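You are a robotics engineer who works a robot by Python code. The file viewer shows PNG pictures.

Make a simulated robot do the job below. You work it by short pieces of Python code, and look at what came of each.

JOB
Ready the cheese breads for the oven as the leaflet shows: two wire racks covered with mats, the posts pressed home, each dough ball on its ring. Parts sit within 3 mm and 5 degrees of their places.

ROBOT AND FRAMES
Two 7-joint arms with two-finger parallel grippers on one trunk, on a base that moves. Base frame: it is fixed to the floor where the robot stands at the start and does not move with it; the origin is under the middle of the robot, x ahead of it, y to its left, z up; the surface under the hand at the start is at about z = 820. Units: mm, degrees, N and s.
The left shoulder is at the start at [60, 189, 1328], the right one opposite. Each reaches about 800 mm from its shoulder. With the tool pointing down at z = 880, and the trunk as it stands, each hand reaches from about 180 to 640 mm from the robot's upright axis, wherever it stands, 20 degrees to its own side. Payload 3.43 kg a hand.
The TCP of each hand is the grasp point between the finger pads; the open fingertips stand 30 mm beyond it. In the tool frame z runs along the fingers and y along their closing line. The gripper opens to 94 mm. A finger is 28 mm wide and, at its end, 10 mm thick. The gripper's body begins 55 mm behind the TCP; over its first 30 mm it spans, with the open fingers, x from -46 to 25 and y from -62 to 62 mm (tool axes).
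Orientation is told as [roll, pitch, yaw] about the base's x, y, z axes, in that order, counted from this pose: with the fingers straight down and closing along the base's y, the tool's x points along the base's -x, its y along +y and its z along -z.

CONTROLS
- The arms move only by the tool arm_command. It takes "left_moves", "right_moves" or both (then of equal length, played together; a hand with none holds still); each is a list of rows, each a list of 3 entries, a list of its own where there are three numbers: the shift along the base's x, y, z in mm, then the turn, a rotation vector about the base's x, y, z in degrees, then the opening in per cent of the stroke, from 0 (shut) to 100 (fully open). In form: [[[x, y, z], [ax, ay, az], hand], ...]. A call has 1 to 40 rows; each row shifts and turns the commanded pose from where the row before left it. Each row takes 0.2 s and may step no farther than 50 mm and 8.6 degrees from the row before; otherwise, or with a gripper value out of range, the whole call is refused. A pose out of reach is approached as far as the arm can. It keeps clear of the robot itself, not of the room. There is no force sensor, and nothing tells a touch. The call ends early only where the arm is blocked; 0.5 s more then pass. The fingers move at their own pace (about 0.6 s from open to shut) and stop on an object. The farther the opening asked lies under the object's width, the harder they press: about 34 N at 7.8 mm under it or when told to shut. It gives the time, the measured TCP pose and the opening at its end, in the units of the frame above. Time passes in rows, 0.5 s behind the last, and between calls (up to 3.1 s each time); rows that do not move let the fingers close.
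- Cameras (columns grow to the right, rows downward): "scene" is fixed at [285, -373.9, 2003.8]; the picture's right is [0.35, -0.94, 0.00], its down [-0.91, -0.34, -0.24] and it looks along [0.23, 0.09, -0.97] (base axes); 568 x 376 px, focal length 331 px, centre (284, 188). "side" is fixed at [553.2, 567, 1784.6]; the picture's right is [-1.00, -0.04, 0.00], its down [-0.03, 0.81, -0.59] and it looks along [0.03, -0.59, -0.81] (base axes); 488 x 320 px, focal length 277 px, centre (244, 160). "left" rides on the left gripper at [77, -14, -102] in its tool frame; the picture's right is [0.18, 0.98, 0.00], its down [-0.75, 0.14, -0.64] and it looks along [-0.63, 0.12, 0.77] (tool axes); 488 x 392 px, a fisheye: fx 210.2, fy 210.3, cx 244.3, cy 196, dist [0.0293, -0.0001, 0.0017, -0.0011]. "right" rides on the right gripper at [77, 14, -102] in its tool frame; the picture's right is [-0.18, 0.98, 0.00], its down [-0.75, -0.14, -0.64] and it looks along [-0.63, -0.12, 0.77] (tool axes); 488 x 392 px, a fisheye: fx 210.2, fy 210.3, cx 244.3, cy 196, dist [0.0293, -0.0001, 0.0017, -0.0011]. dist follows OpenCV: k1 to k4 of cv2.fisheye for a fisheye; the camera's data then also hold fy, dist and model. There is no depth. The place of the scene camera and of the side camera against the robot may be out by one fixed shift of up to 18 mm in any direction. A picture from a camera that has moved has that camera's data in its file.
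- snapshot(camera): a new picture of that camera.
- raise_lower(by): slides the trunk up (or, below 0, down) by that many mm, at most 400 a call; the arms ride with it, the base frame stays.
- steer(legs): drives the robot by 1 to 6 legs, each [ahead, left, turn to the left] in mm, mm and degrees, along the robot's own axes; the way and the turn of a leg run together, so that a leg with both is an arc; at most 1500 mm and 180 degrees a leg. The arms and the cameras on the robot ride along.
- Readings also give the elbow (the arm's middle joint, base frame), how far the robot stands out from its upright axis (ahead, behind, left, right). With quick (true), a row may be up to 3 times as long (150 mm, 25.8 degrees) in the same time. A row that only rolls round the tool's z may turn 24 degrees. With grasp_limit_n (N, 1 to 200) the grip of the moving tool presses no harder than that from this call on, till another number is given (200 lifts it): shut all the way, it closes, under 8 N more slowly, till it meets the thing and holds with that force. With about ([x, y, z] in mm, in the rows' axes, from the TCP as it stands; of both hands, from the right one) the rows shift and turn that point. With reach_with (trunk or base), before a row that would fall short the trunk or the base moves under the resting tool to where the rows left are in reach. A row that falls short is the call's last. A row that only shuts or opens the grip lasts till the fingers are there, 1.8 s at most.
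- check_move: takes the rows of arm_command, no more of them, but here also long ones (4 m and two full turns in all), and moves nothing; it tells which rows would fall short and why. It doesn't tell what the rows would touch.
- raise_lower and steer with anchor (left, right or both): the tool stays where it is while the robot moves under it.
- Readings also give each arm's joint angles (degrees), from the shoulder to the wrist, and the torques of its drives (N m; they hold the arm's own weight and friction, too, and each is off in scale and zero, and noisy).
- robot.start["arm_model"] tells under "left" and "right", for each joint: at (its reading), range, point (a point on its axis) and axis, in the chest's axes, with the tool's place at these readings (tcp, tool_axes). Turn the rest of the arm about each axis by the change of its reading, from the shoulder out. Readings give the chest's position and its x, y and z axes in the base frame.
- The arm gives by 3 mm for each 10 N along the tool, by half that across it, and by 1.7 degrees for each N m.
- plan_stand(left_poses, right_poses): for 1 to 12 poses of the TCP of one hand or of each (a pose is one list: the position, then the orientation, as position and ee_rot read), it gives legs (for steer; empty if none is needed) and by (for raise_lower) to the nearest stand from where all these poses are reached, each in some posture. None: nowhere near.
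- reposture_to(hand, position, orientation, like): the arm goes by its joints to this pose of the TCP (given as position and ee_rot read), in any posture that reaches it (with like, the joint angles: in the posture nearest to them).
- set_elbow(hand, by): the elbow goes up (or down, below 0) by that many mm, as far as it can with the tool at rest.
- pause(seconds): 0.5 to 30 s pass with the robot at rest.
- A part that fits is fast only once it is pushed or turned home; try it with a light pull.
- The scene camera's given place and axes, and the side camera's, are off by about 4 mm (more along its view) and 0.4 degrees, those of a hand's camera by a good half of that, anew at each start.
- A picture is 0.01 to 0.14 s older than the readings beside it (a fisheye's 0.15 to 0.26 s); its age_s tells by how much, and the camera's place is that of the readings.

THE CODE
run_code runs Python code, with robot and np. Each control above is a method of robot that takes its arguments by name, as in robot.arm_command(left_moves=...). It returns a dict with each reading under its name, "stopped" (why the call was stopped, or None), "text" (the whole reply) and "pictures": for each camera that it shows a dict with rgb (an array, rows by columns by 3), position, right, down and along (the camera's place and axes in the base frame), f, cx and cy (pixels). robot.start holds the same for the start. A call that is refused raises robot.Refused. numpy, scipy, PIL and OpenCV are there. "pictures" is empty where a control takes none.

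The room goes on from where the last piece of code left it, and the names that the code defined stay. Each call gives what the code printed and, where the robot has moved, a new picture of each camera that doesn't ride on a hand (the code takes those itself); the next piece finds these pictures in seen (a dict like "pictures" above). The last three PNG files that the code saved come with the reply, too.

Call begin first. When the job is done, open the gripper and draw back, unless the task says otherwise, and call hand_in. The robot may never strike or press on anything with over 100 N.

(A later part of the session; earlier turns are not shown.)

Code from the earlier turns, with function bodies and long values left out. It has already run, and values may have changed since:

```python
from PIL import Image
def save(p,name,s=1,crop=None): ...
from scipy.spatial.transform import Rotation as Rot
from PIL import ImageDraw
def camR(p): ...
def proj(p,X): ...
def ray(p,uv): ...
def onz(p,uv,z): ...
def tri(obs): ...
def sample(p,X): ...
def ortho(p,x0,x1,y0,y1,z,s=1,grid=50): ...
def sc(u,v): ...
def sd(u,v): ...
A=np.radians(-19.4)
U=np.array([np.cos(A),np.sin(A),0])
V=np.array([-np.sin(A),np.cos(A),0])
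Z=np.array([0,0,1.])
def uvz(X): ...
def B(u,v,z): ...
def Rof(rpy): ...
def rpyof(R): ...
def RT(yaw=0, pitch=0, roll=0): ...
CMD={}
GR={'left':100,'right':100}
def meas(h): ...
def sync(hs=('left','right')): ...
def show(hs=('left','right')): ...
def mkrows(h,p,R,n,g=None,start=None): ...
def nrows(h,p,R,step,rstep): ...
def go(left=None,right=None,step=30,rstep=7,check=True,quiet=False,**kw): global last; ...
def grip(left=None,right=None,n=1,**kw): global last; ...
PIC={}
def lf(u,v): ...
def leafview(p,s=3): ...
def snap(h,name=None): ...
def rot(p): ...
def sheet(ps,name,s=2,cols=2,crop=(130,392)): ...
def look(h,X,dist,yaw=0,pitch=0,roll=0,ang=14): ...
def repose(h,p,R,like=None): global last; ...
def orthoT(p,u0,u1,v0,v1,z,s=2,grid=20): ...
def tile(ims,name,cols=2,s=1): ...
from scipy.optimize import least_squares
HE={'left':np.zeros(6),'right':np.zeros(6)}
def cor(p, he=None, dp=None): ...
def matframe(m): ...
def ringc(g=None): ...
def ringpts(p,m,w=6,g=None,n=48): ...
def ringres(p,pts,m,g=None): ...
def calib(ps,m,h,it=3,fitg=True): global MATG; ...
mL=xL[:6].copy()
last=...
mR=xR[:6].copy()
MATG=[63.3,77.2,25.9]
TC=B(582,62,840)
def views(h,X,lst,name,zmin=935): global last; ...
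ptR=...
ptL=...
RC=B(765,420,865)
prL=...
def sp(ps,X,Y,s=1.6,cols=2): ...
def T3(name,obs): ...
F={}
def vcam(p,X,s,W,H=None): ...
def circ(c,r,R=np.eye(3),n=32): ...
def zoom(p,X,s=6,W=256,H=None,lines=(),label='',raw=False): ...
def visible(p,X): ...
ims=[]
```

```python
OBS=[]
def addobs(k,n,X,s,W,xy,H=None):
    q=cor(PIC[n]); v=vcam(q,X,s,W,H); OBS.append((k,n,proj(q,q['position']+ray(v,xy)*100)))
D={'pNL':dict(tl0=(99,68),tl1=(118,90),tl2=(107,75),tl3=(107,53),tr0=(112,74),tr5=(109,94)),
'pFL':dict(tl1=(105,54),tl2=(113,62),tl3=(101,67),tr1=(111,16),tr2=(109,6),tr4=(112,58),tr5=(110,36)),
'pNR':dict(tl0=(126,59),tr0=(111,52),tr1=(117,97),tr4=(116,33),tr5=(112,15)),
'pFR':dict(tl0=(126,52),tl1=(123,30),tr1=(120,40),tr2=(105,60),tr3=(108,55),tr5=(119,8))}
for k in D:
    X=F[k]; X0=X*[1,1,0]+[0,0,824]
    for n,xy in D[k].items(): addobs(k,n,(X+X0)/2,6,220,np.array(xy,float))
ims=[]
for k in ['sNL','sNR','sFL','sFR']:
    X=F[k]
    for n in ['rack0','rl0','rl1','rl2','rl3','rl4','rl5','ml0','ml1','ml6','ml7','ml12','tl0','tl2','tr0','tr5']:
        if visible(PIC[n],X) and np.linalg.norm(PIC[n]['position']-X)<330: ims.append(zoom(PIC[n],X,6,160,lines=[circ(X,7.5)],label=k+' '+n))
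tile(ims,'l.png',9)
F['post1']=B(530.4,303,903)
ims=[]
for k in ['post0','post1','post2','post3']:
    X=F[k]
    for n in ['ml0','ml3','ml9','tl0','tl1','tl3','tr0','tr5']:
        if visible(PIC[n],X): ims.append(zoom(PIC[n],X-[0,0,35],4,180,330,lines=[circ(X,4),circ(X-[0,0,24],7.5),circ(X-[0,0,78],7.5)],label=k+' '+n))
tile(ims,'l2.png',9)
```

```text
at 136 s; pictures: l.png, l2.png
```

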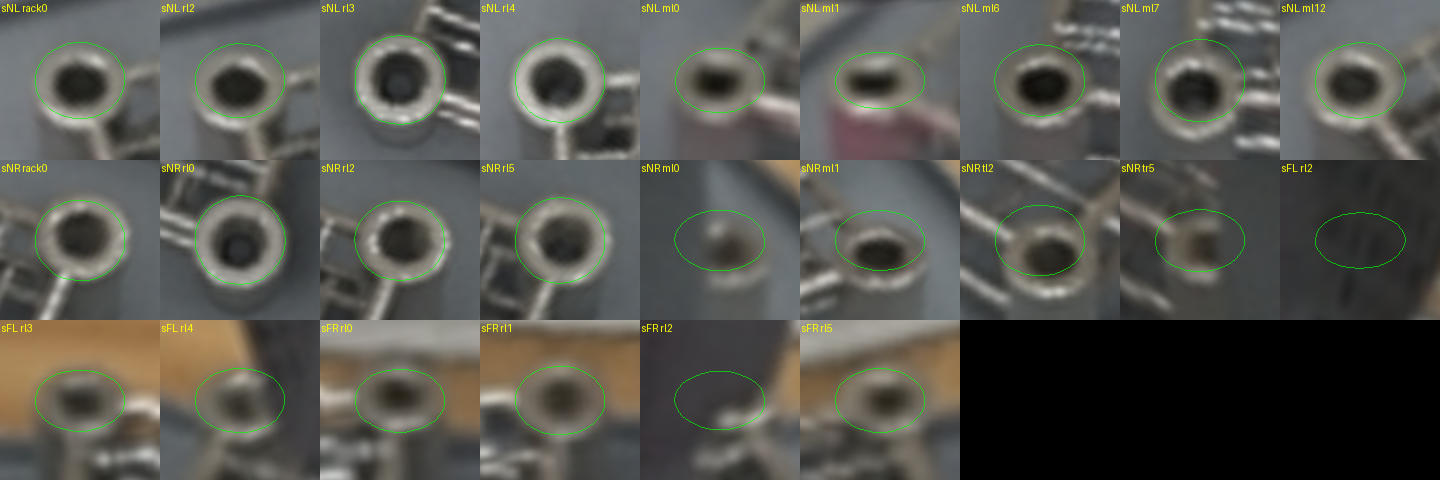

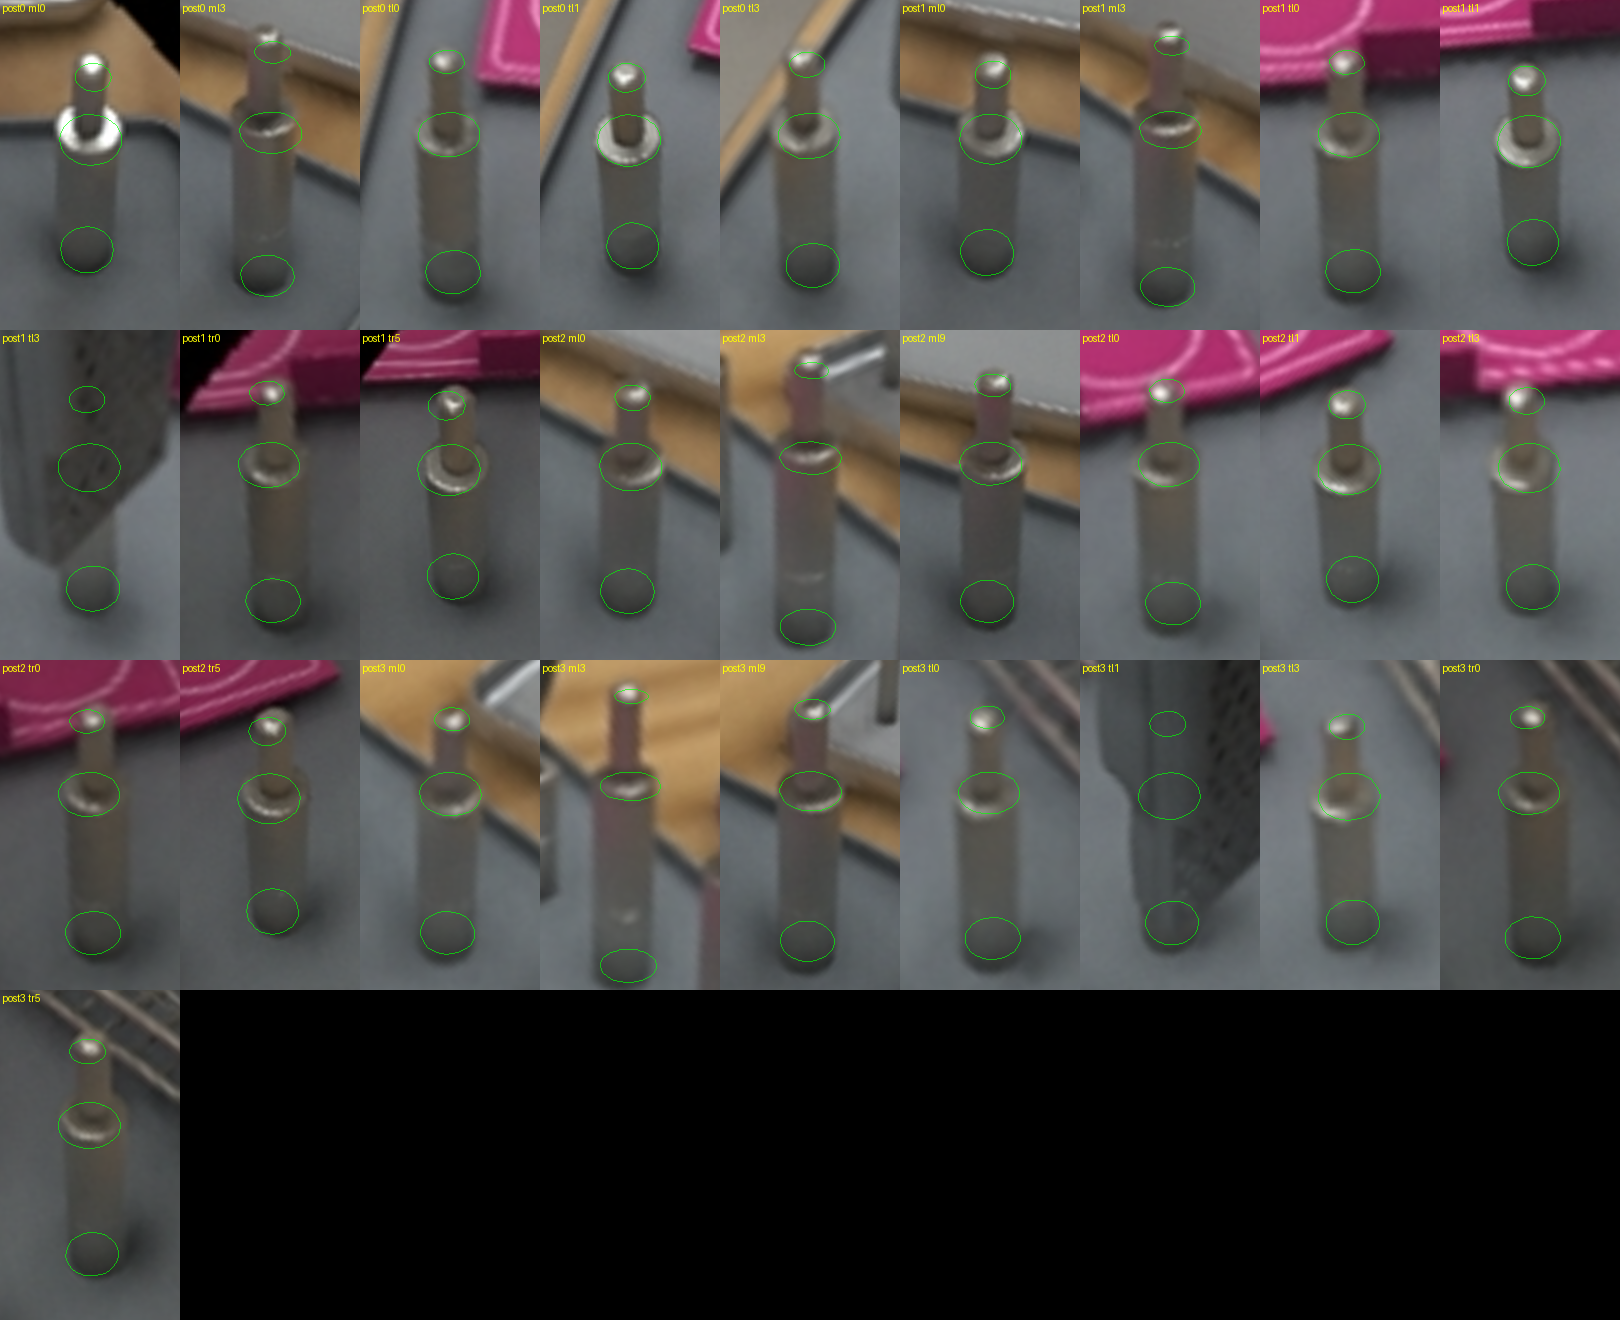

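```python
D={'sNL':dict(rack0=(80,84),rl2=(78,87),rl3=(79,79),rl4=(77,81),ml0=(76,82),ml1=(75,83),ml6=(82,85),ml7=(75,90),ml12=(74,86)),
'sNR':dict(rack0=(82,77),rl0=(80,81),rl2=(83,81),rl5=(84,80),ml1=(80,93),tl2=(87,95)),
'sFL':dict(rl3=(80,83),rl4=(79,82)),'sFR':dict(rl0=(79,77),rl1=(81,79),rl5=(86,80))}
for k in D:
    for n,xy in D[k].items(): addobs(k,n,F[k],6,160,np.array(xy,float))
D={'post0':dict(ml0=(92,64),ml3=(88,37),tl0=(84,59),tl1=(85,74),tl3=(82,58)),
'post1':dict(ml0=(93,68),ml3=(88,33),tl0=(84,62),tl1=(84,77),tr0=(93,61),tr5=(93,71)),
'post2':dict(ml0=(95,62),ml3=(90,30),ml9=(96,52),tl0=(82,60),tl1=(84,72),tl3=(78,67),tr0=(94,58),tr5=(92,65)),
'post3':dict(ml0=(93,59),ml3=(87,32),ml9=(92,49),tl0=(84,58),tl3=(80,66),tr0=(92,55),tr5=(90,56))}
for k in D:
    for n,xy in D[k].items(): addobs(k,n,F[k]-[0,0,35],4,180,np.array(xy,float),330)
names=[n for n in PIC if 'hand' in PIC[n]]
PIC['rack0']['hand']='left'
from scipy.sparse import lil_matrix
def fullBA(names,keys,it=2):
    off={'left':np.zeros(3),'right':np.zeros(3)}
    x=np.r_[mL,mR,MATG,HE['left'],HE['right'],np.zeros(3),np.concatenate([F[k] for k in keys]),np.zeros(6*len(names))]
    o0=30+3*len(keys)
    def cam(x,i):
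        p=PIC[names[i]]; dp=x[o0+6*i:o0+6*i+6].copy()
        if p['hand']=='right': dp[:3]+=x[27:30]
        return cor(p,x[15:21] if p['hand']=='left' else x[21:27],dp)
    for k in range(it):
        P=[]
        for i,n in enumerate(names):
            q=cam(x,i); a=[]
            for j in (0,1):
                m=x[6*j:6*j+6]
                pts=ringpts(q,m,w=5 if k==0 else 3,g=x[12:15],n=24) if np.linalg.norm(q['position']-B(*m[:3]))<430 else np.zeros((0,3))
                a.append(pts if len(pts)>20 else np.zeros((0,3)))
            P.append(a)
        O=[[(keys.index(k_),uv) for k_,n_,uv in OBS if n_==n and k_ in keys] for n in names]
        def fi(x,i):
            q=cam(x,i); r=[]
            for j in (0,1):
                if len(P[i][j]): r.append(ringres(q,P[i][j],x[6*j:6*j+6],x[12:15])/(0.3*np.linalg.norm(q['position']-B(*x[6*j:6*j+3]))/250))
            for kk,uv in O[i]: r.append((proj(q,x[30+3*kk:33+3*kk])-uv)/0.3)
            r=np.concatenate(r) if r else np.zeros(0)
            r=np.sign(r)*np.sqrt(2*(np.sqrt(1+r*r)-1))
            return np.r_[r,x[o0+6*i:o0+6*i+6]/[.6,.6,.7,.08,.08,.08]]
        def f(x): return np.r_[np.concatenate([fi(x,i) for i in range(len(names))]),x[15:27]/([2,2,2,.25,.25,.25]*2),x[27:30]/2]
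        L=[len(fi(x,i)) for i in range(len(names))]; c=np.r_[0,np.cumsum(L)]
        def jac(x):
            f0=f(x); J=np.zeros((len(f0),len(x)))
            for j in range(o0):
                y=x.copy(); y[j]+=1e-4; J[:,j]=(f(y)-f0)/1e-4
            for i in range(len(names)):
                for j in range(6):
                    y=x.copy(); y[o0+6*i+j]+=1e-4; J[c[i]:c[i+1],o0+6*i+j]=(fi(y,i)-f0[c[i]:c[i+1]])/1e-4
            return J
        s=least_squares(f,x,jac,max_nfev=12); x=s.x
    sd=np.sqrt(np.diag(np.linalg.inv(s.jac.T@s.jac)))
    for nm,a,b in [('mL',0,6),('mR',6,12),('g',12,15),('heL',15,21),('heR',21,27),('offR',27,30)]: print(nm,x[a:b].round(2),sd[a:b].round(2))
    for j,k in enumerate(keys): print(k,uvz(x[30+3*j:33+3*j]).round(1),sd[30+3*j:33+3*j].round(2))
    dp=x[o0:].reshape(-1,6); print('pose noise',dp.std(0).round(2))
    for i,n in enumerate(names): print(n,len(P[i][0]),len(P[i][1]),len(O[i]),uvz(dp[i,:3]).round(1),dp[i,3:].round(2))
    return x
keys=['pNL','pFL','pNR','pFR','sNL','sNR','sFL','sFR','post0','post1','post2','post3']
import time; t0=time.time()
xb=fullBA(names+['rack0'],keys); print(time.time()-t0)
```

```text
mL [559.62 474.72 835.49  -1.4    0.18   0.11] [0.19 0.19 0.78 0.05 0.04 0.05]
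mR [ 668.42 -284.96  831.35   97.29   -2.55   -0.04] [0.53 0.55 0.92 0.06 0.05 0.05]
g [63.98 78.07 26.2 ] [0.06 0.07 0.02]
heL [ 0.01  0.27 -0.52 -0.11  0.04 -0.14] [0.24 0.55 0.59 0.04 0.05 0.04]
heR [ 0.59  0.68 -1.6   0.28 -0.19 -0.32] [0.28 0.79 0.85 0.05 0.05 0.05]
offR [-1.49  0.8  -0.68] [0.5  0.52 1.26]
pNL [492.1 177.8 862.7] [0.32 0.33 1.16]
pFL [671.1 189.8 862. ] [0.54 0.32 1.03]
pNR [508.7 -62.5 861.5] [0.47 0.62 1.16]
pFR [688.1 -49.9 861.1] [0.57 0.63 1.05]
sNL [684.9 540.7 864.2] [0.36 0.27 0.94]
sNR [679.7 301.  864.3] [0.31 0.31 0.94]
sFL [864.9 536.8 863.9] [2.22 0.55 2.29]
sFR [860.7 297.  862.2] [1.63 0.84 1.99]
post0 [479.4 303.5 906.4] [0.26 0.31 0.8 ]
post1 [529.4 302.6 906.3] [0.25 0.29 0.8 ]
post2 [579.4 301.1 906.3] [0.25 0.26 0.79]
post3 [629.2 299.9 906.7] [0.3  0.29 0.8 ]
pose noise [0.44 0.45 0.62 0.04 0.04 0.05]
ml0 143 0 5 [-0.4 -0.2 -0.8] [-0.05 -0.01  0.08]
ml1 144 0 2 [ 0.1 -0.3 -0.6] [-0.02 -0.03  0.02]
ml2 144 0 0 [-0.3  0.9  1.2] [ 0.06  0.06 -0.02]
ml3 144 0 4 [-1.  -0.1 -0.3] [ 0.02  0.07 -0.  ]
ml4 144 0 0 [ 0.2  0.8 -0.3] [ 0.09 -0.07 -0.06]
ml5 144 0 0 [-0.2  0.3 -1.7] [-0.01 -0.03  0.  ]
ml6 139 0 1 [-0.2  0.5 -0.4] [ 0.08 -0.06 -0.04]
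ml7 144 0 1 [ 1.1 -1.  -0.2] [-0.03 -0.05  0.03]
ml8 144 0 0 [-0.3 -0.8  0.7] [-0.06  0.04 -0.03]
ml9 135 0 2 [ 0.1 -0.5 -0.2] [-0.04 -0.04  0.05]
ml10 144 0 0 [ 0.5 -0.7  0.6] [-0.02  0.02 -0.06]
ml11 143 0 0 [-0.5  0.5  1.8] [-0.    0.01  0.09]
ml12 142 0 1 [-0.2  0.  -0.1] [0.   0.01 0.04]
mr0 0 144 0 [ 0.9  0.4 -1.2] [ 0.01  0.   -0.02]
mr1 0 144 0 [ 0.  -0.   0.6] [ 0.   -0.01  0.02]
mr2 0 144 0 [ 0.3  0.4 -0.3] [ 0.   -0.01  0.14]
mr3 0 144 0 [0.3 0.1 0.2] [ 0.02 -0.03  0.12]
mr4 0 144 0 [-0.7 -0.3  0.6] [ 0.02 -0.03 -0.03]
mr5 0 144 0 [ 0.1  0.2 -0.4] [-0.01 -0.   -0.07]
mr6 0 141 0 [ 0.1  0.1 -0.3] [-0.03  0.03 -0.02]
mr7 0 144 0 [-0.3 -0.2  0.1] [-0.06  0.03  0.01]
mr8 0 144 0 [-0.1 -0.1  0.3] [-0.05  0.01 -0.01]
mr10 0 139 0 [-0.3  0.1 -0.2] [ 0.05 -0.03 -0.05]
tr0 0 0 5 [0.  0.3 0.4] [ 0.02  0.   -0.02]
tr1 0 97 3 [0.7 0.8 0.3] [ 0.   -0.06  0.04]
tr2 0 92 2 [-0.7 -1.2  0.3] [-0.04  0.1  -0.11]
tr3 0 0 1 [-0.5 -0.2 -0.4] [ 0.01  0.03 -0.03]
tr4 0 0 2 [ 0.1 -0.   0. ] [-0.   -0.01 -0.01]
tr5 60 0 7 [ 0.  -0.4 -0.1] [0.03 0.07 0.02]
tl0 0 0 7 [0.2 0.3 0.6] [0.01 0.01 0.  ]
tl1 142 0 6 [ 0.  -0.2  0.7] [-0.02  0.01 -0.06]
tl2 0 0 3 [-0.5  0.3  0.1] [ 0.02  0.01 -0.04]
tl3 26 0 5 [0.4 0.1 0. ] [ 0.02 -0.01  0.05]
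rl0 38 0 2 [ 0.1 -0.7 -1.3] [-0.11 -0.02 -0.02]
rl1 0 0 1 [-0.  -0.3 -0. ] [-0.01  0.01 -0.01]
rl2 0 0 2 [0.5 0.5 0.1] [ 0.02 -0.03 -0.03]
rl3 0 0 2 [0.  0.1 0.2] [-0.   -0.01  0.  ]
rl4 0 0 2 [ 0.4  0.3 -0. ] [ 0.01 -0.01 -0.01]
rl5 0 0 2 [ 0.3 -0.1 -0. ] [-0.01 -0.    0.  ]
rack0 0 0 2 [0.  0.3 0. ] [ 0.02 -0.01  0.01]
31.466957569122314
at 136 s; pictures: none, as the robot has not moved
```

```python
mL=xb[:6].copy(); mR=xb[6:12].copy(); MATG=list(xb[12:15]); HE['left']=xb[15:21].copy(); HE['right']=xb[21:27].copy(); OFFR=xb[27:30].copy()
for j,k in enumerate(keys): F[k]=xb[30+3*j:33+3*j].copy()
_cor=cor
def cor(p,he=None,dp=None):
    if he is None and dp is None and p.get('hand')=='right': dp=np.r_[OFFR,0,0,0]
    return _cor(p,he,dp)
def base():
    x,y,h=last['robot x, y, heading']; b=uvz(np.array([x,y,0.])); return b[0],b[1],h-np.degrees(A)
def drive(u,v,yaw=0,**kw):
    global last
    b=base(); before={h:meas(h) for h in CMD}
    a=np.radians(b[2]); du,dv=u-b[0],v-b[1]
    legs=[[du*np.cos(a)+dv*np.sin(a),-du*np.sin(a)+dv*np.cos(a),0]]
    if abs(yaw-b[2])>0.7: legs.append([0,0,yaw-b[2]])
    last=robot.steer(legs=legs,**kw); last=last if last['stopped'] else robot.pause(seconds=0.5)
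    sync(); print('base',np.round(base(),1),'stands',last['stands out'],'chest z',last['chest position'][2]); show()
def trunk(by,**kw):
    global last
    last=robot.raise_lower(by=by,**kw); sync(); print('chest z',last['chest position'][2]); show()
print(base())
go(left=(B(640,302,1030),RT(0,10)),right=(B(640,2,1030),RT(0,10)))
drive(150,419)
```

```text
(np.float64(144.46727833594787), np.float64(152.4416461804443), np.float64(-0.20000000000000284))
left uvz [ 639.1  302.9 1030.6] rpy [ -0.2  -9.8 -19.2] err [-0.9  0.9  0.6] [-0.1  0.3  0.2] open 94.1 q [-5, 37, 15, 101, -3, 18, 8]
right uvz [ 639.3    3.7 1028.3] rpy [ -0.4  -9.8 -19.5] err [-0.7  1.7 -1.7] [-0.3  0.3 -0.2] open 93.9 q [-6, 31, 29, 90, -4, 21, 10]
base [148.5 418.2  -0.3] stands [531.0, 264.0, 266.0, 261.0] chest z 1259.0
left uvz [ 645.3  572.3 1030.3] rpy [ -0.3  -9.9 -19.4] err [0. 0. 0.] [0. 0. 0.] open 94.1 q [-5, 37, 15, 101, -2, 18, 8]
right uvz [ 646.2  273.  1027.2] rpy [ -0.1 -10.  -19.5] err [0. 0. 0.] [0. 0. 0.] open 93.9 q [-6, 30, 29, 90, -3, 20, 9]
at 141 s; pictures: scene, side
```

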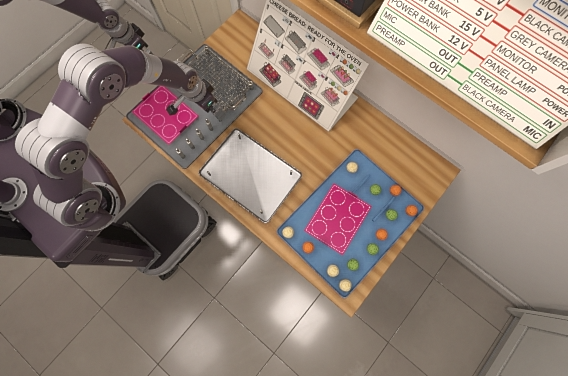

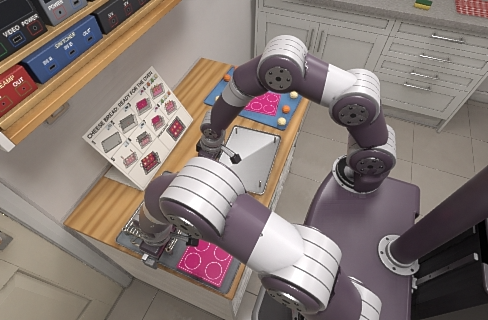

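```python
def fitmat(ps,m,fix=None,it=3,w0=6,verbose=True):
    x=np.array(m,float)
    qs=[cor(p) for p in ps]
    for k in range(it):
        P=[ringpts(q,x,w=w0 if k==0 else 3) for q in qs]
        def f(y):
            r=np.concatenate([ringres(q,P[i],y)/0.3 for i,q in enumerate(qs) if len(P[i])])
            r=np.sign(r)*np.sqrt(2*(np.sqrt(1+r*r)-1))
            return np.r_[r,(y-m)/(np.array([50,50,50,20,10,10]) if fix is None else np.array(fix))]
        s=least_squares(f,x); x=s.x
    if verbose: print('mat',x.round(2),'n',[len(a) for a in P],'rms',np.std(np.concatenate([ringres(q,P[i],x) for i,q in enumerate(qs) if len(P[i])])).round(2))
    return x
def rest(s=0.5):
    global last
    last=robot.pause(seconds=s)
a=snap('left','a0'); b=snap('right','b0')
print(mL.round(2)); fitmat([a],mL); fitmat([b],mL)
def rackframe(k):
    # k: u,v,z(top of sleeves),yaw,tilt about u,tilt about v
    return matframe(np.r_[k,0,0][:6])
def racklines(k):
    o,R=rackframe(k); L=[]
    for a in (-1,1):
        for b in (-1,1): L+= [circ(o+R@[90*a,120*b,0],8,R),circ(o+R@[90*a,120*b,0],4.5,R)]
        L.append(o+np.array([[-36,120*a,-3],[-34,150*a,18],[34,150*a,18],[36,120*a,-3]])@R.T)
    return L
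K1=np.array([772.3,418.9,864,-1.24])
def handlepose(k,side,depth=10,du=-5,pitch=10,half=150):
    o,R=rackframe(k); Rt=RT(k[3],pitch); bar=o+R@[du,half*side,18]
    return bar-Rt[:,2]*(30-depth),Rt
grip(left=22,right=22)
tl=handlepose(K1,1); tr=handlepose(K1,-1)
go(left=(tl[0]+[0,0,50],tl[1]),right=(tr[0]+[0,0,50],tr[1])); rest(); show()
a=snap('left','a1'); b=snap('right','b1')
def over(p,L,s=2.5,crop=(130,392)):
    q=cor(p); im=Image.fromarray(rot(p)); im=im.resize((int(488*s),int(392*s)),Image.BICUBIC); d=ImageDraw.Draw(im,'RGBA')
    for l in L:
        col=(0,255,0,170)
        if isinstance(l,tuple): l,col=l
        l=np.asarray(l); ll=np.concatenate([np.linspace(l[i],l[i+1],6) for i in range(len(l)-1)])
        d.line([tuple(x) for x in (np.array([488,392])-proj(q,ll))*s],fill=col)
    return np.array(im)[int(crop[0]*s):int(crop[1]*s)]
tile([over(a,racklines(K1),3),over(b,racklines(K1),3)],'l.png',1)
```

```text
[559.62 474.72 835.49  -1.4    0.18   0.11]
mat [560.89 474.66 835.89  -1.26   0.1    0.24] n [144] rms 0.1
mat [560.35 474.56 833.55  -1.36   0.52   0.09] n [140] rms 0.12
left uvz [ 645.3  571.5 1031.9] rpy [ -0.1  -9.7 -19.3] err [-0.  -0.9  1.6] [0.3 0.1 0.1] open 21.0 q [-5, 37, 14, 100, -2, 18, 8]
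right uvz [ 646.4  272.7 1027.4] rpy [ -0.1  -9.9 -19.5] err [ 0.2 -0.3  0.2] [ 0.   0.1 -0. ] open 20.6 q [-6, 30, 29, 91, -3, 20, 9]
left uvz [765.9 567.5 952.6] rpy [  0.3  -9.8 -20.5] err [-1.2 -1.5  0.9] [0.3 0.1 0.2] open 21.0 q [-4, 67, 5, 65, -1, 34, 4]
right uvz [757.8 270.1 953.8] rpy [ -0.1 -10.3 -20.5] err [-2.8  0.9  2.1] [-0.2 -0.2  0.1] open 20.6 q [-5, 60, 17, 59, -2, 33, 7]
left uvz [765.8 567.5 952.9] rpy [  0.1  -9.9 -20.4] err [-1.3 -1.6  1.2] [0.1 0.1 0.3] open 21.0 q [-4, 67, 5, 65, -1, 33, 5]
right uvz [757.7 270.1 953.9] rpy [ -0.1 -10.3 -20.5] err [-2.9  1.   2.2] [-0.2 -0.2  0.1] open 20.6 q [-5, 60, 17, 59, -2, 33, 7]
at 145 s; pictures: scene, side, l.png
```

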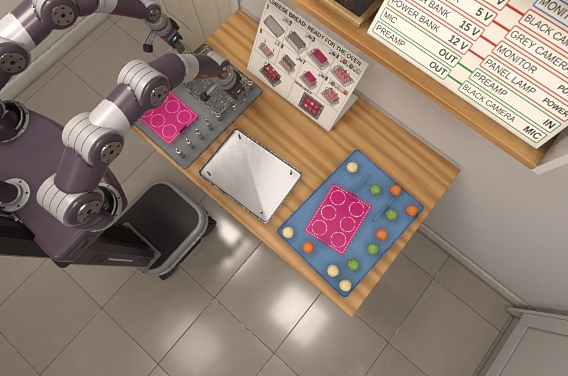

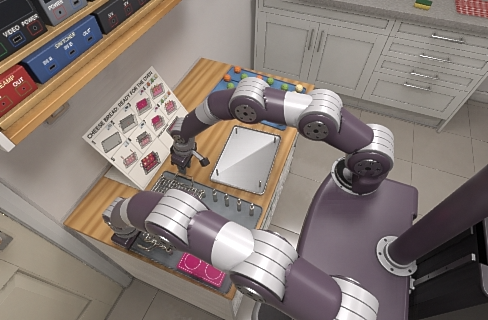

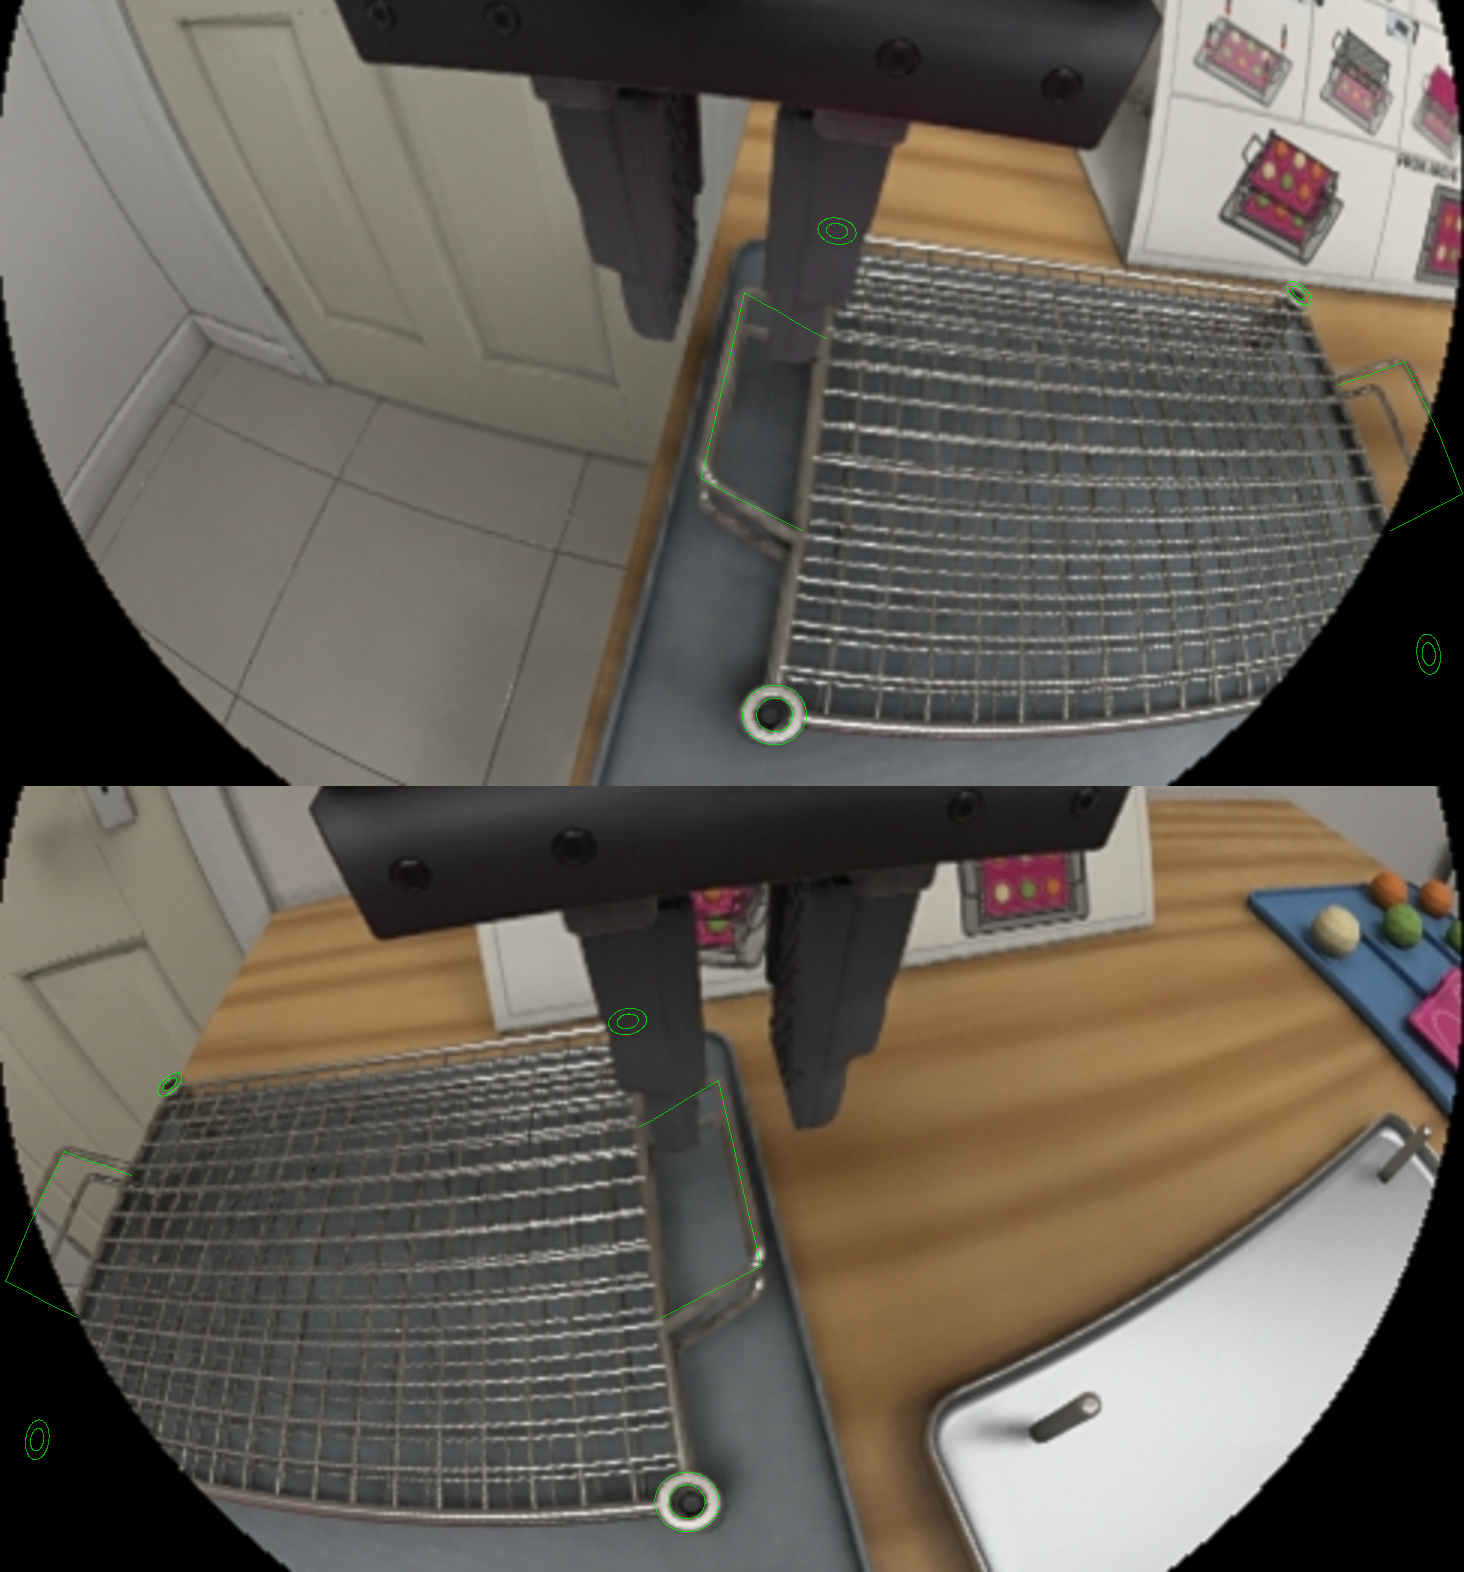

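```python
def true(h):
    p,R=meas(h); return (p+OFFR if h=='right' else p),R
def trim(hs=('left','right'),rotn=True,z=True,gain=1.0):
    global last
    a={}
    for h in hs:
        p,R=true(h); d=(CMD[h][0]-p)*gain
        if not z: d[2]=0
        w=Rot.from_matrix(CMD[h][1]@R.T).as_rotvec(degrees=True)*(0.8 if rotn else 0)
        assert np.linalg.norm(d)<12
        a[h+'_moves']=[[d.tolist(),w.tolist(),float(GR[h])],[[0,0,0],[0,0,0],float(GR[h])]]
    last=robot.arm_command(**a); show(hs)
def sync(hs=('left','right')):
    for h in hs: CMD[h]=true(h)
def show(hs=('left','right')):
    for h in hs:
        p,R=true(h); c=CMD[h]
        print(h,'uvz',uvz(p).round(1),'err',uvz(p-c[0]).round(1),uvz(Rot.from_matrix(R@c[1].T).as_rotvec(degrees=True)).round(1),'open',last[h+'_opening'],'q',np.round(last[h+'_joint angles']).astype(int).tolist())
    if last['stopped']: print('STOPPED',last['stopped'])
def fingerlines(p,op,col=(255,0,0,200),w=14):
    t=p['tcp']+(OFFR if p['hand']=='right' else 0); R=p['Rt']; L=[]
    for s in (-1,1):
        L.append((t+np.array([[w,s*op/2,-30],[w,s*op/2,30],[w,s*(op/2+10),30],[-w,s*(op/2+10),30],[-w,s*op/2,30],[w,s*op/2,30]])@R.T,col))
    return L
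go(left=(tl[0]+[0,0,20],tl[1]),right=(tr[0]+[0,0,20],tr[1]),step=12); trim()
a=snap('left','a2'); b=snap('right','b2')
ims=[]
for p,sd_ in ((a,1),(b,-1)):
    o,R=rackframe(K1)
    ims.append(zoom(p,o+R@[-10,145*sd_,30],7,750,900,lines=racklines(K1)+fingerlines(p,last[p['hand']+'_opening'])))
tile(ims,'l.png')
```

```text
left uvz [765.4 567.4 921.3] err [-1.7 -1.6 -0.4] [0.1 0.1 0.3] open 21.0 q [-4, 71, 6, 62, -2, 32, 5]
right uvz [755.2 268.5 921.2] err [-5.4 -0.6 -0.5] [-0.1 -0.3  0.1] open 20.6 q [-5, 65, 17, 56, -2, 31, 7]
left uvz [767.7 567.6 921.7] err [ 0.7 -1.4  0. ] [0.1 0.1 0.3] open 21.0 q [-4, 71, 6, 61, -1, 32, 4]
right uvz [761.9 269.8 921.8] err [1.3 0.7 0.1] [0.4 0.2 0.1] open 20.6 q [-4, 66, 16, 54, -1, 33, 6]
at 147 s; pictures: scene, side, l.png
```

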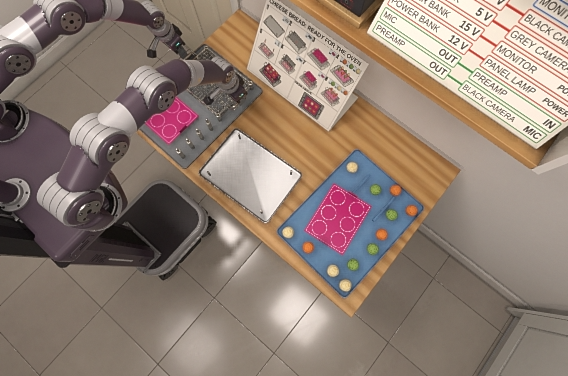

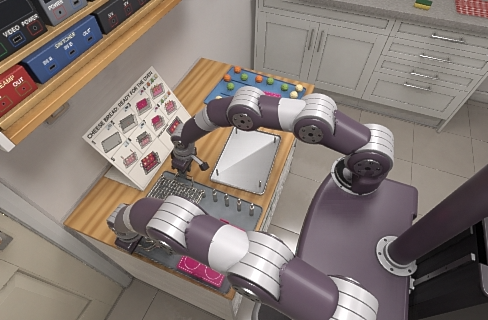

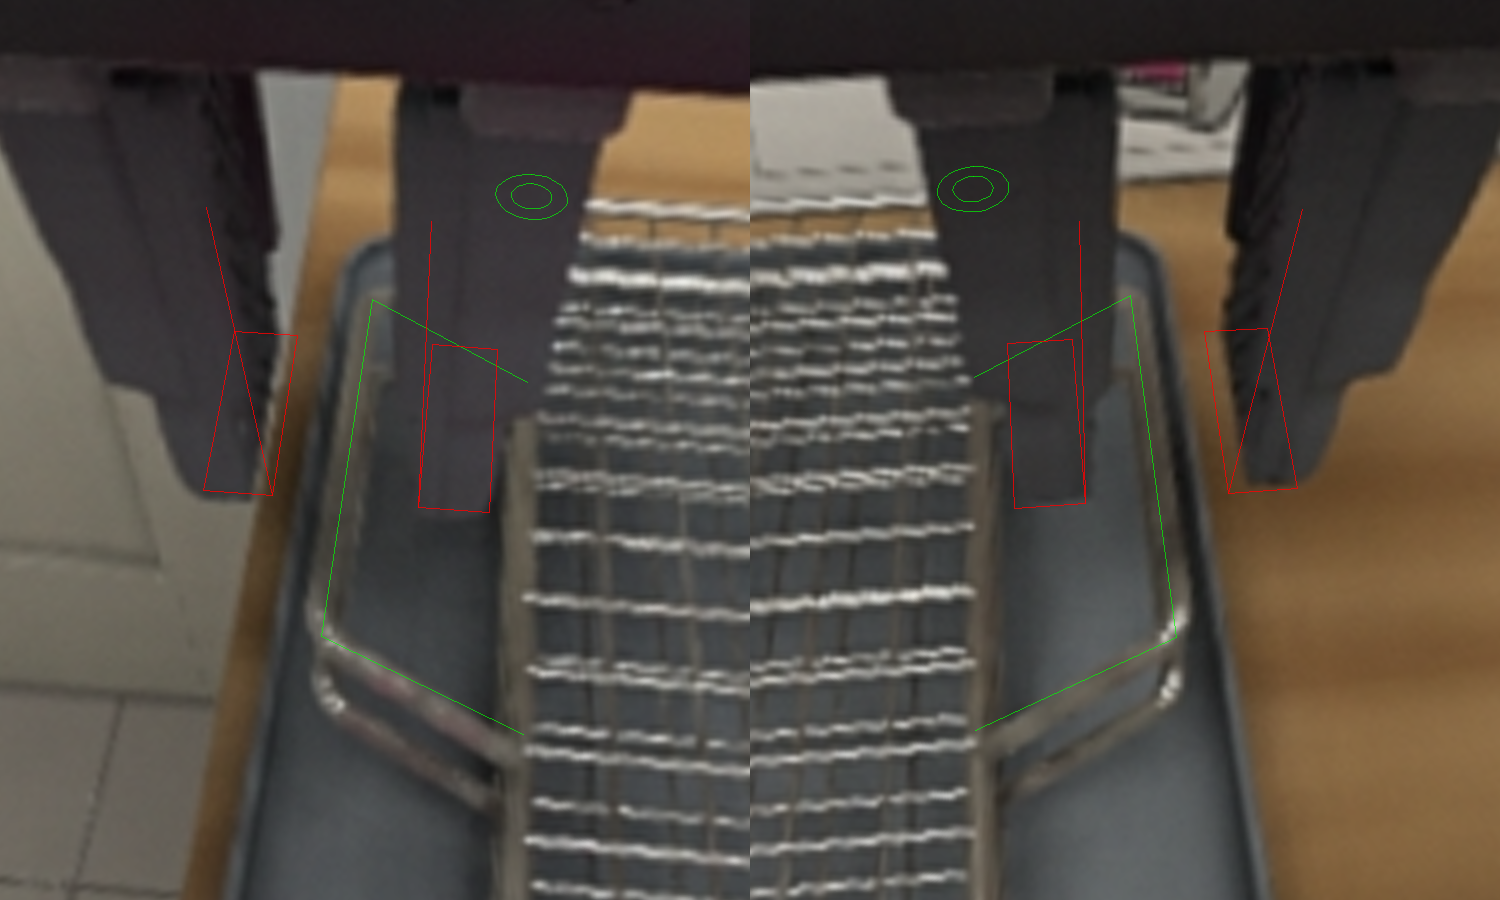

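```python
go(left=tl,right=tr,step=7)
grip(left=0,right=0,grasp_limit_n=30); rest(); show()
a=snap('left','a3'); b=snap('right','b3')
def handviews(a,b,k,name='l.png'):
    ims=[]; o,R=rackframe(k)
    for p,sd_ in ((a,1),(b,-1)):
        ims.append(zoom(p,o+R@[-45,135*sd_,15],5,700,900,lines=racklines(k)))
    tile(ims,name)
handviews(a,b,K1)
```

```text
left uvz [770.  568.7 903.2] err [ 3.  -0.4  1.5] [0.1 0.1 0.3] open 21.0 q [-4, 74, 5, 59, -1, 32, 4]
right uvz [763.  269.2 901.3] err [ 2.4  0.1 -0.4] [0.4 0.2 0.1] open 20.6 q [-5, 70, 16, 52, -1, 32, 6]
left uvz [767.8 568.2 903.1] err [ 0.7 -0.9  1.4] [-0.3 -0.1 -0.1] open 2.9 q [-4, 74, 5, 59, 0, 31, 3]
right uvz [762.1 270.9 900.9] err [ 1.5  1.8 -0.8] [ 0.2  0.3 -0.1] open 2.9 q [-5, 70, 16, 52, -1, 33, 7]
left uvz [767.8 568.3 903.1] err [ 0.7 -0.7  1.4] [-0.3 -0.1 -0.1] open 2.9 q [-4, 74, 5, 59, 0, 31, 3]
right uvz [761.9 271.1 900.9] err [ 1.3  2.  -0.8] [ 0.3  0.3 -0.1] open 2.9 q [-5, 70, 16, 52, -1, 33, 7]
at 149 s; pictures: scene, side, l.png
```

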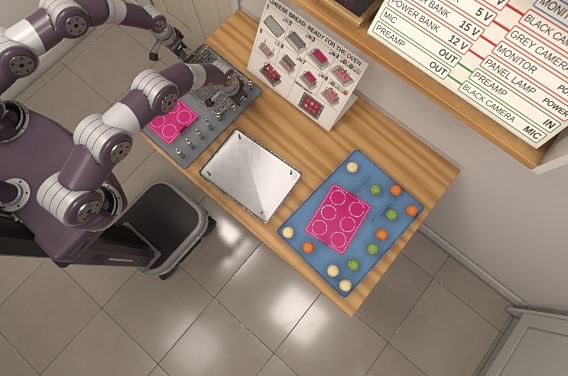

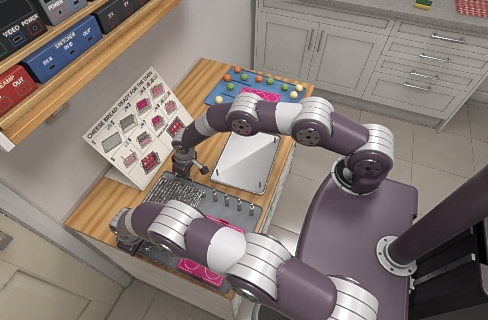

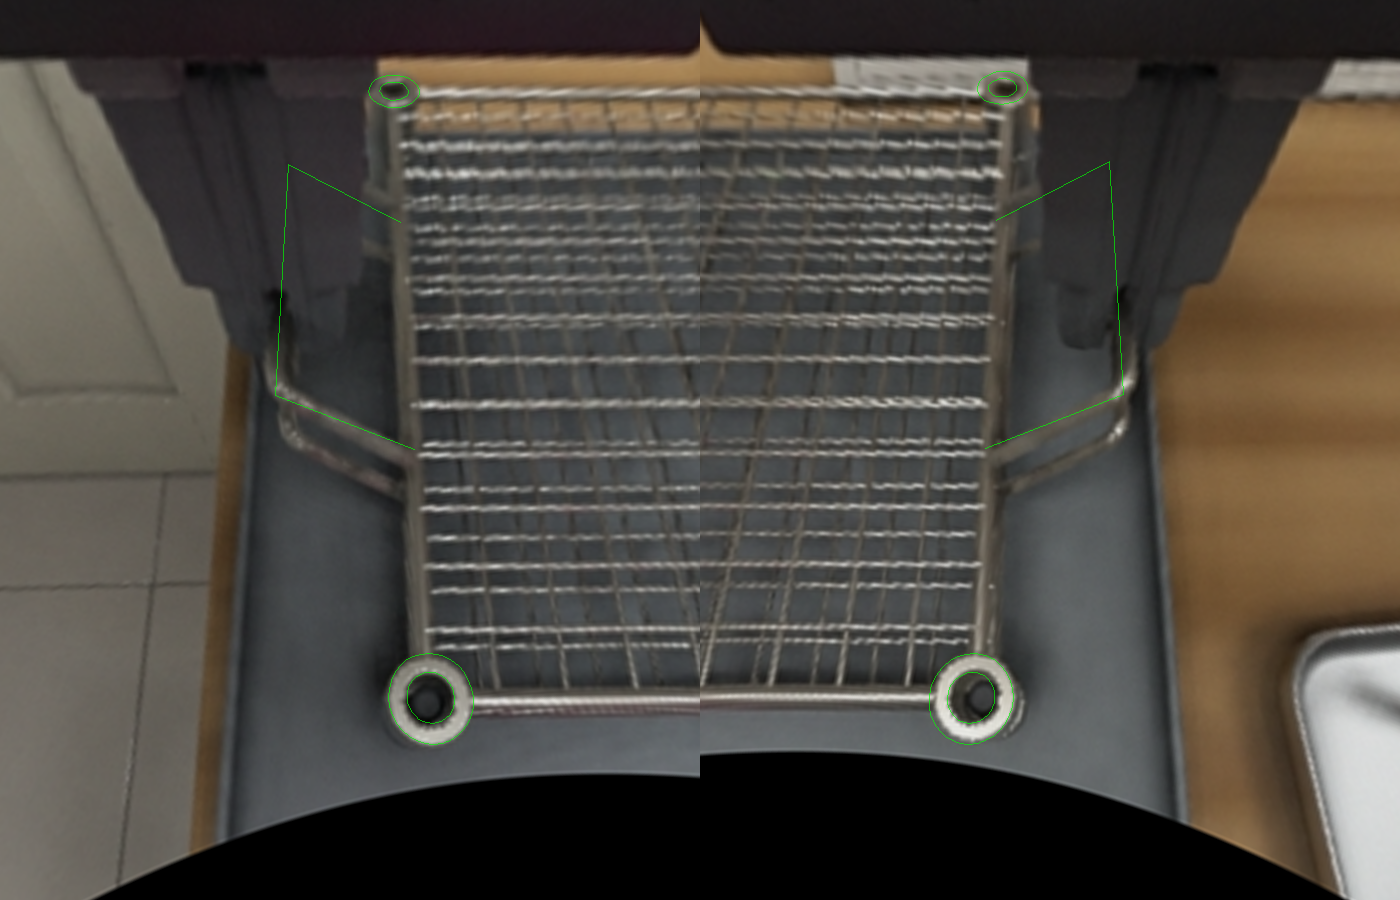

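```python
def both(d=(0,0,0),yaw=0,about=None,step=10,rstep=1.5,tilt=(0,0),**kw):
    # move both hands as one rigid body; d in table axes
    c=(CMD['left'][0]+CMD['right'][0])/2 if about is None else about
    dR=Rot.from_rotvec(np.radians(yaw*Z+tilt[0]*U+tilt[1]*V)).as_matrix()
    T={h:(c+dR@(CMD[h][0]-c)+B(*d),dR@CMD[h][1]) for h in CMD}
    return go(left=T['left'],right=T['right'],step=step,rstep=rstep,**kw)
both((0,0,20),step=5); rest()
a=snap('left','a4'); b=snap('right','b4')
handviews(a,b,K1+[0,0,20,0])
```

```text
left uvz [768.9 567.7 921.7] err [ 1.8 -1.3  0. ] [-0.2  0.  -0.1] open 2.9 q [-4, 72, 5, 60, -1, 32, 3]
right uvz [763.6 270.3 920.8] err [ 3.   1.2 -0.9] [ 0.3  0.4 -0.1] open 2.9 q [-5, 67, 16, 54, -1, 34, 7]
at 151 s; pictures: scene, side, l.png
```

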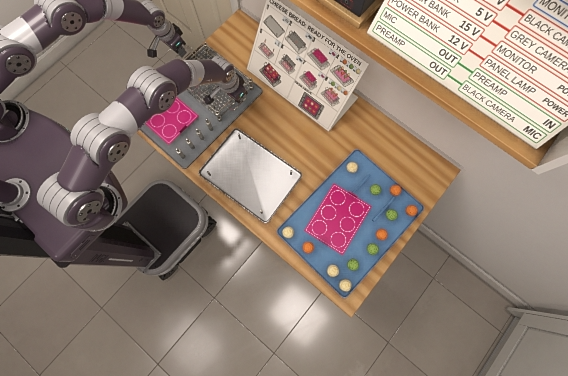

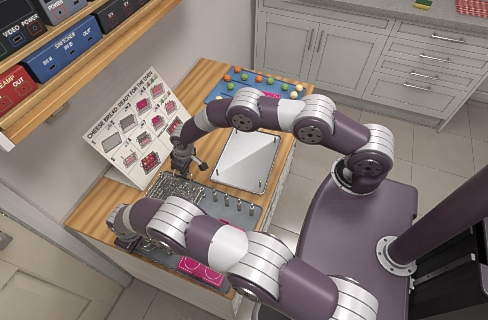

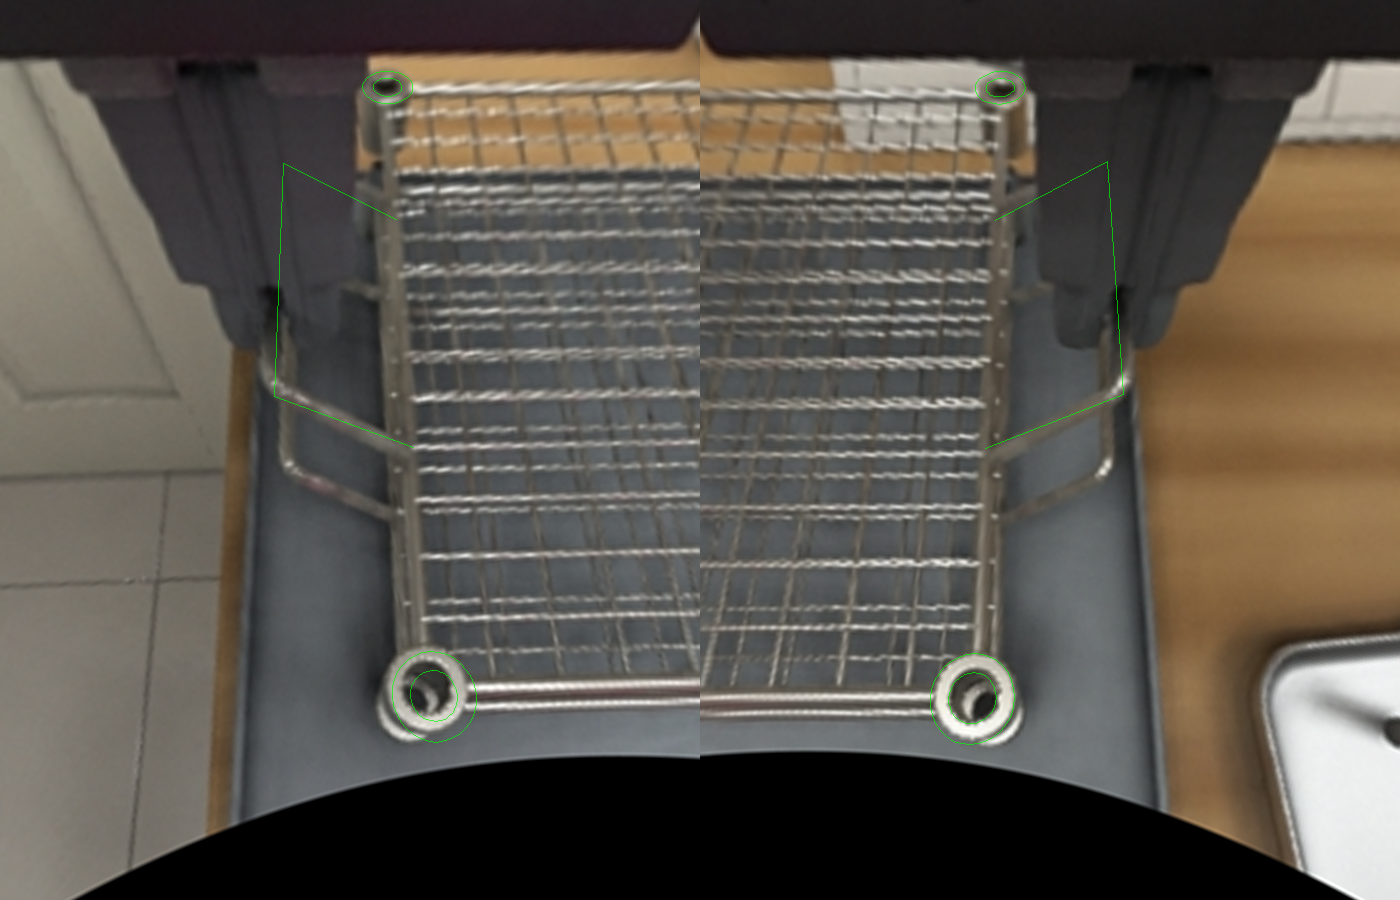

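```python
both((0,0,65),step=12)
both((-80,0,0),yaw=5.24,step=15)
drive(60,64)
a=snap('left','a5'); b=snap('right','b5')
sheet([a,b],'l.png',3,1)
```

```text
left uvz [768.9 567.5 986.8] err [ 1.8 -1.5  0.1] [-0.3  0.  -0.1] open 2.9 q [-4, 62, 5, 66, 0, 36, 3]
right uvz [763.1 270.2 985.8] err [ 2.5  1.1 -0.9] [ 0.2  0.4 -0. ] open 2.9 q [-5, 58, 16, 59, -1, 38, 6]
left uvz [674.5 567.1 988.8] err [ 1.1 -1.6  2.1] [-0.1 -0.2 -0.1] open 2.9 q [-5, 44, 16, 91, -5, 19, 14]
right uvz [696.2 271.9 987. ] err [1.9 2.4 0.3] [ 0.5  0.2 -0. ] open 2.9 q [-5, 43, 25, 77, 1, 25, 0]
base [61.3 59.3  0.9] stands [584.0, 264.0, 264.0, 265.0] chest z 1250.0
left uvz [584.5 212.7 987.8] err [0. 0. 0.] [0. 0. 0.] open 2.9 q [-6, 44, 16, 91, -6, 19, 15]
right uvz [611.2 -83.2 985.8] err [0. 0. 0.] [0. 0. 0.] open 2.9 q [-5, 43, 25, 77, 1, 25, 0]
at 158 s; pictures: scene, side, l.png
```

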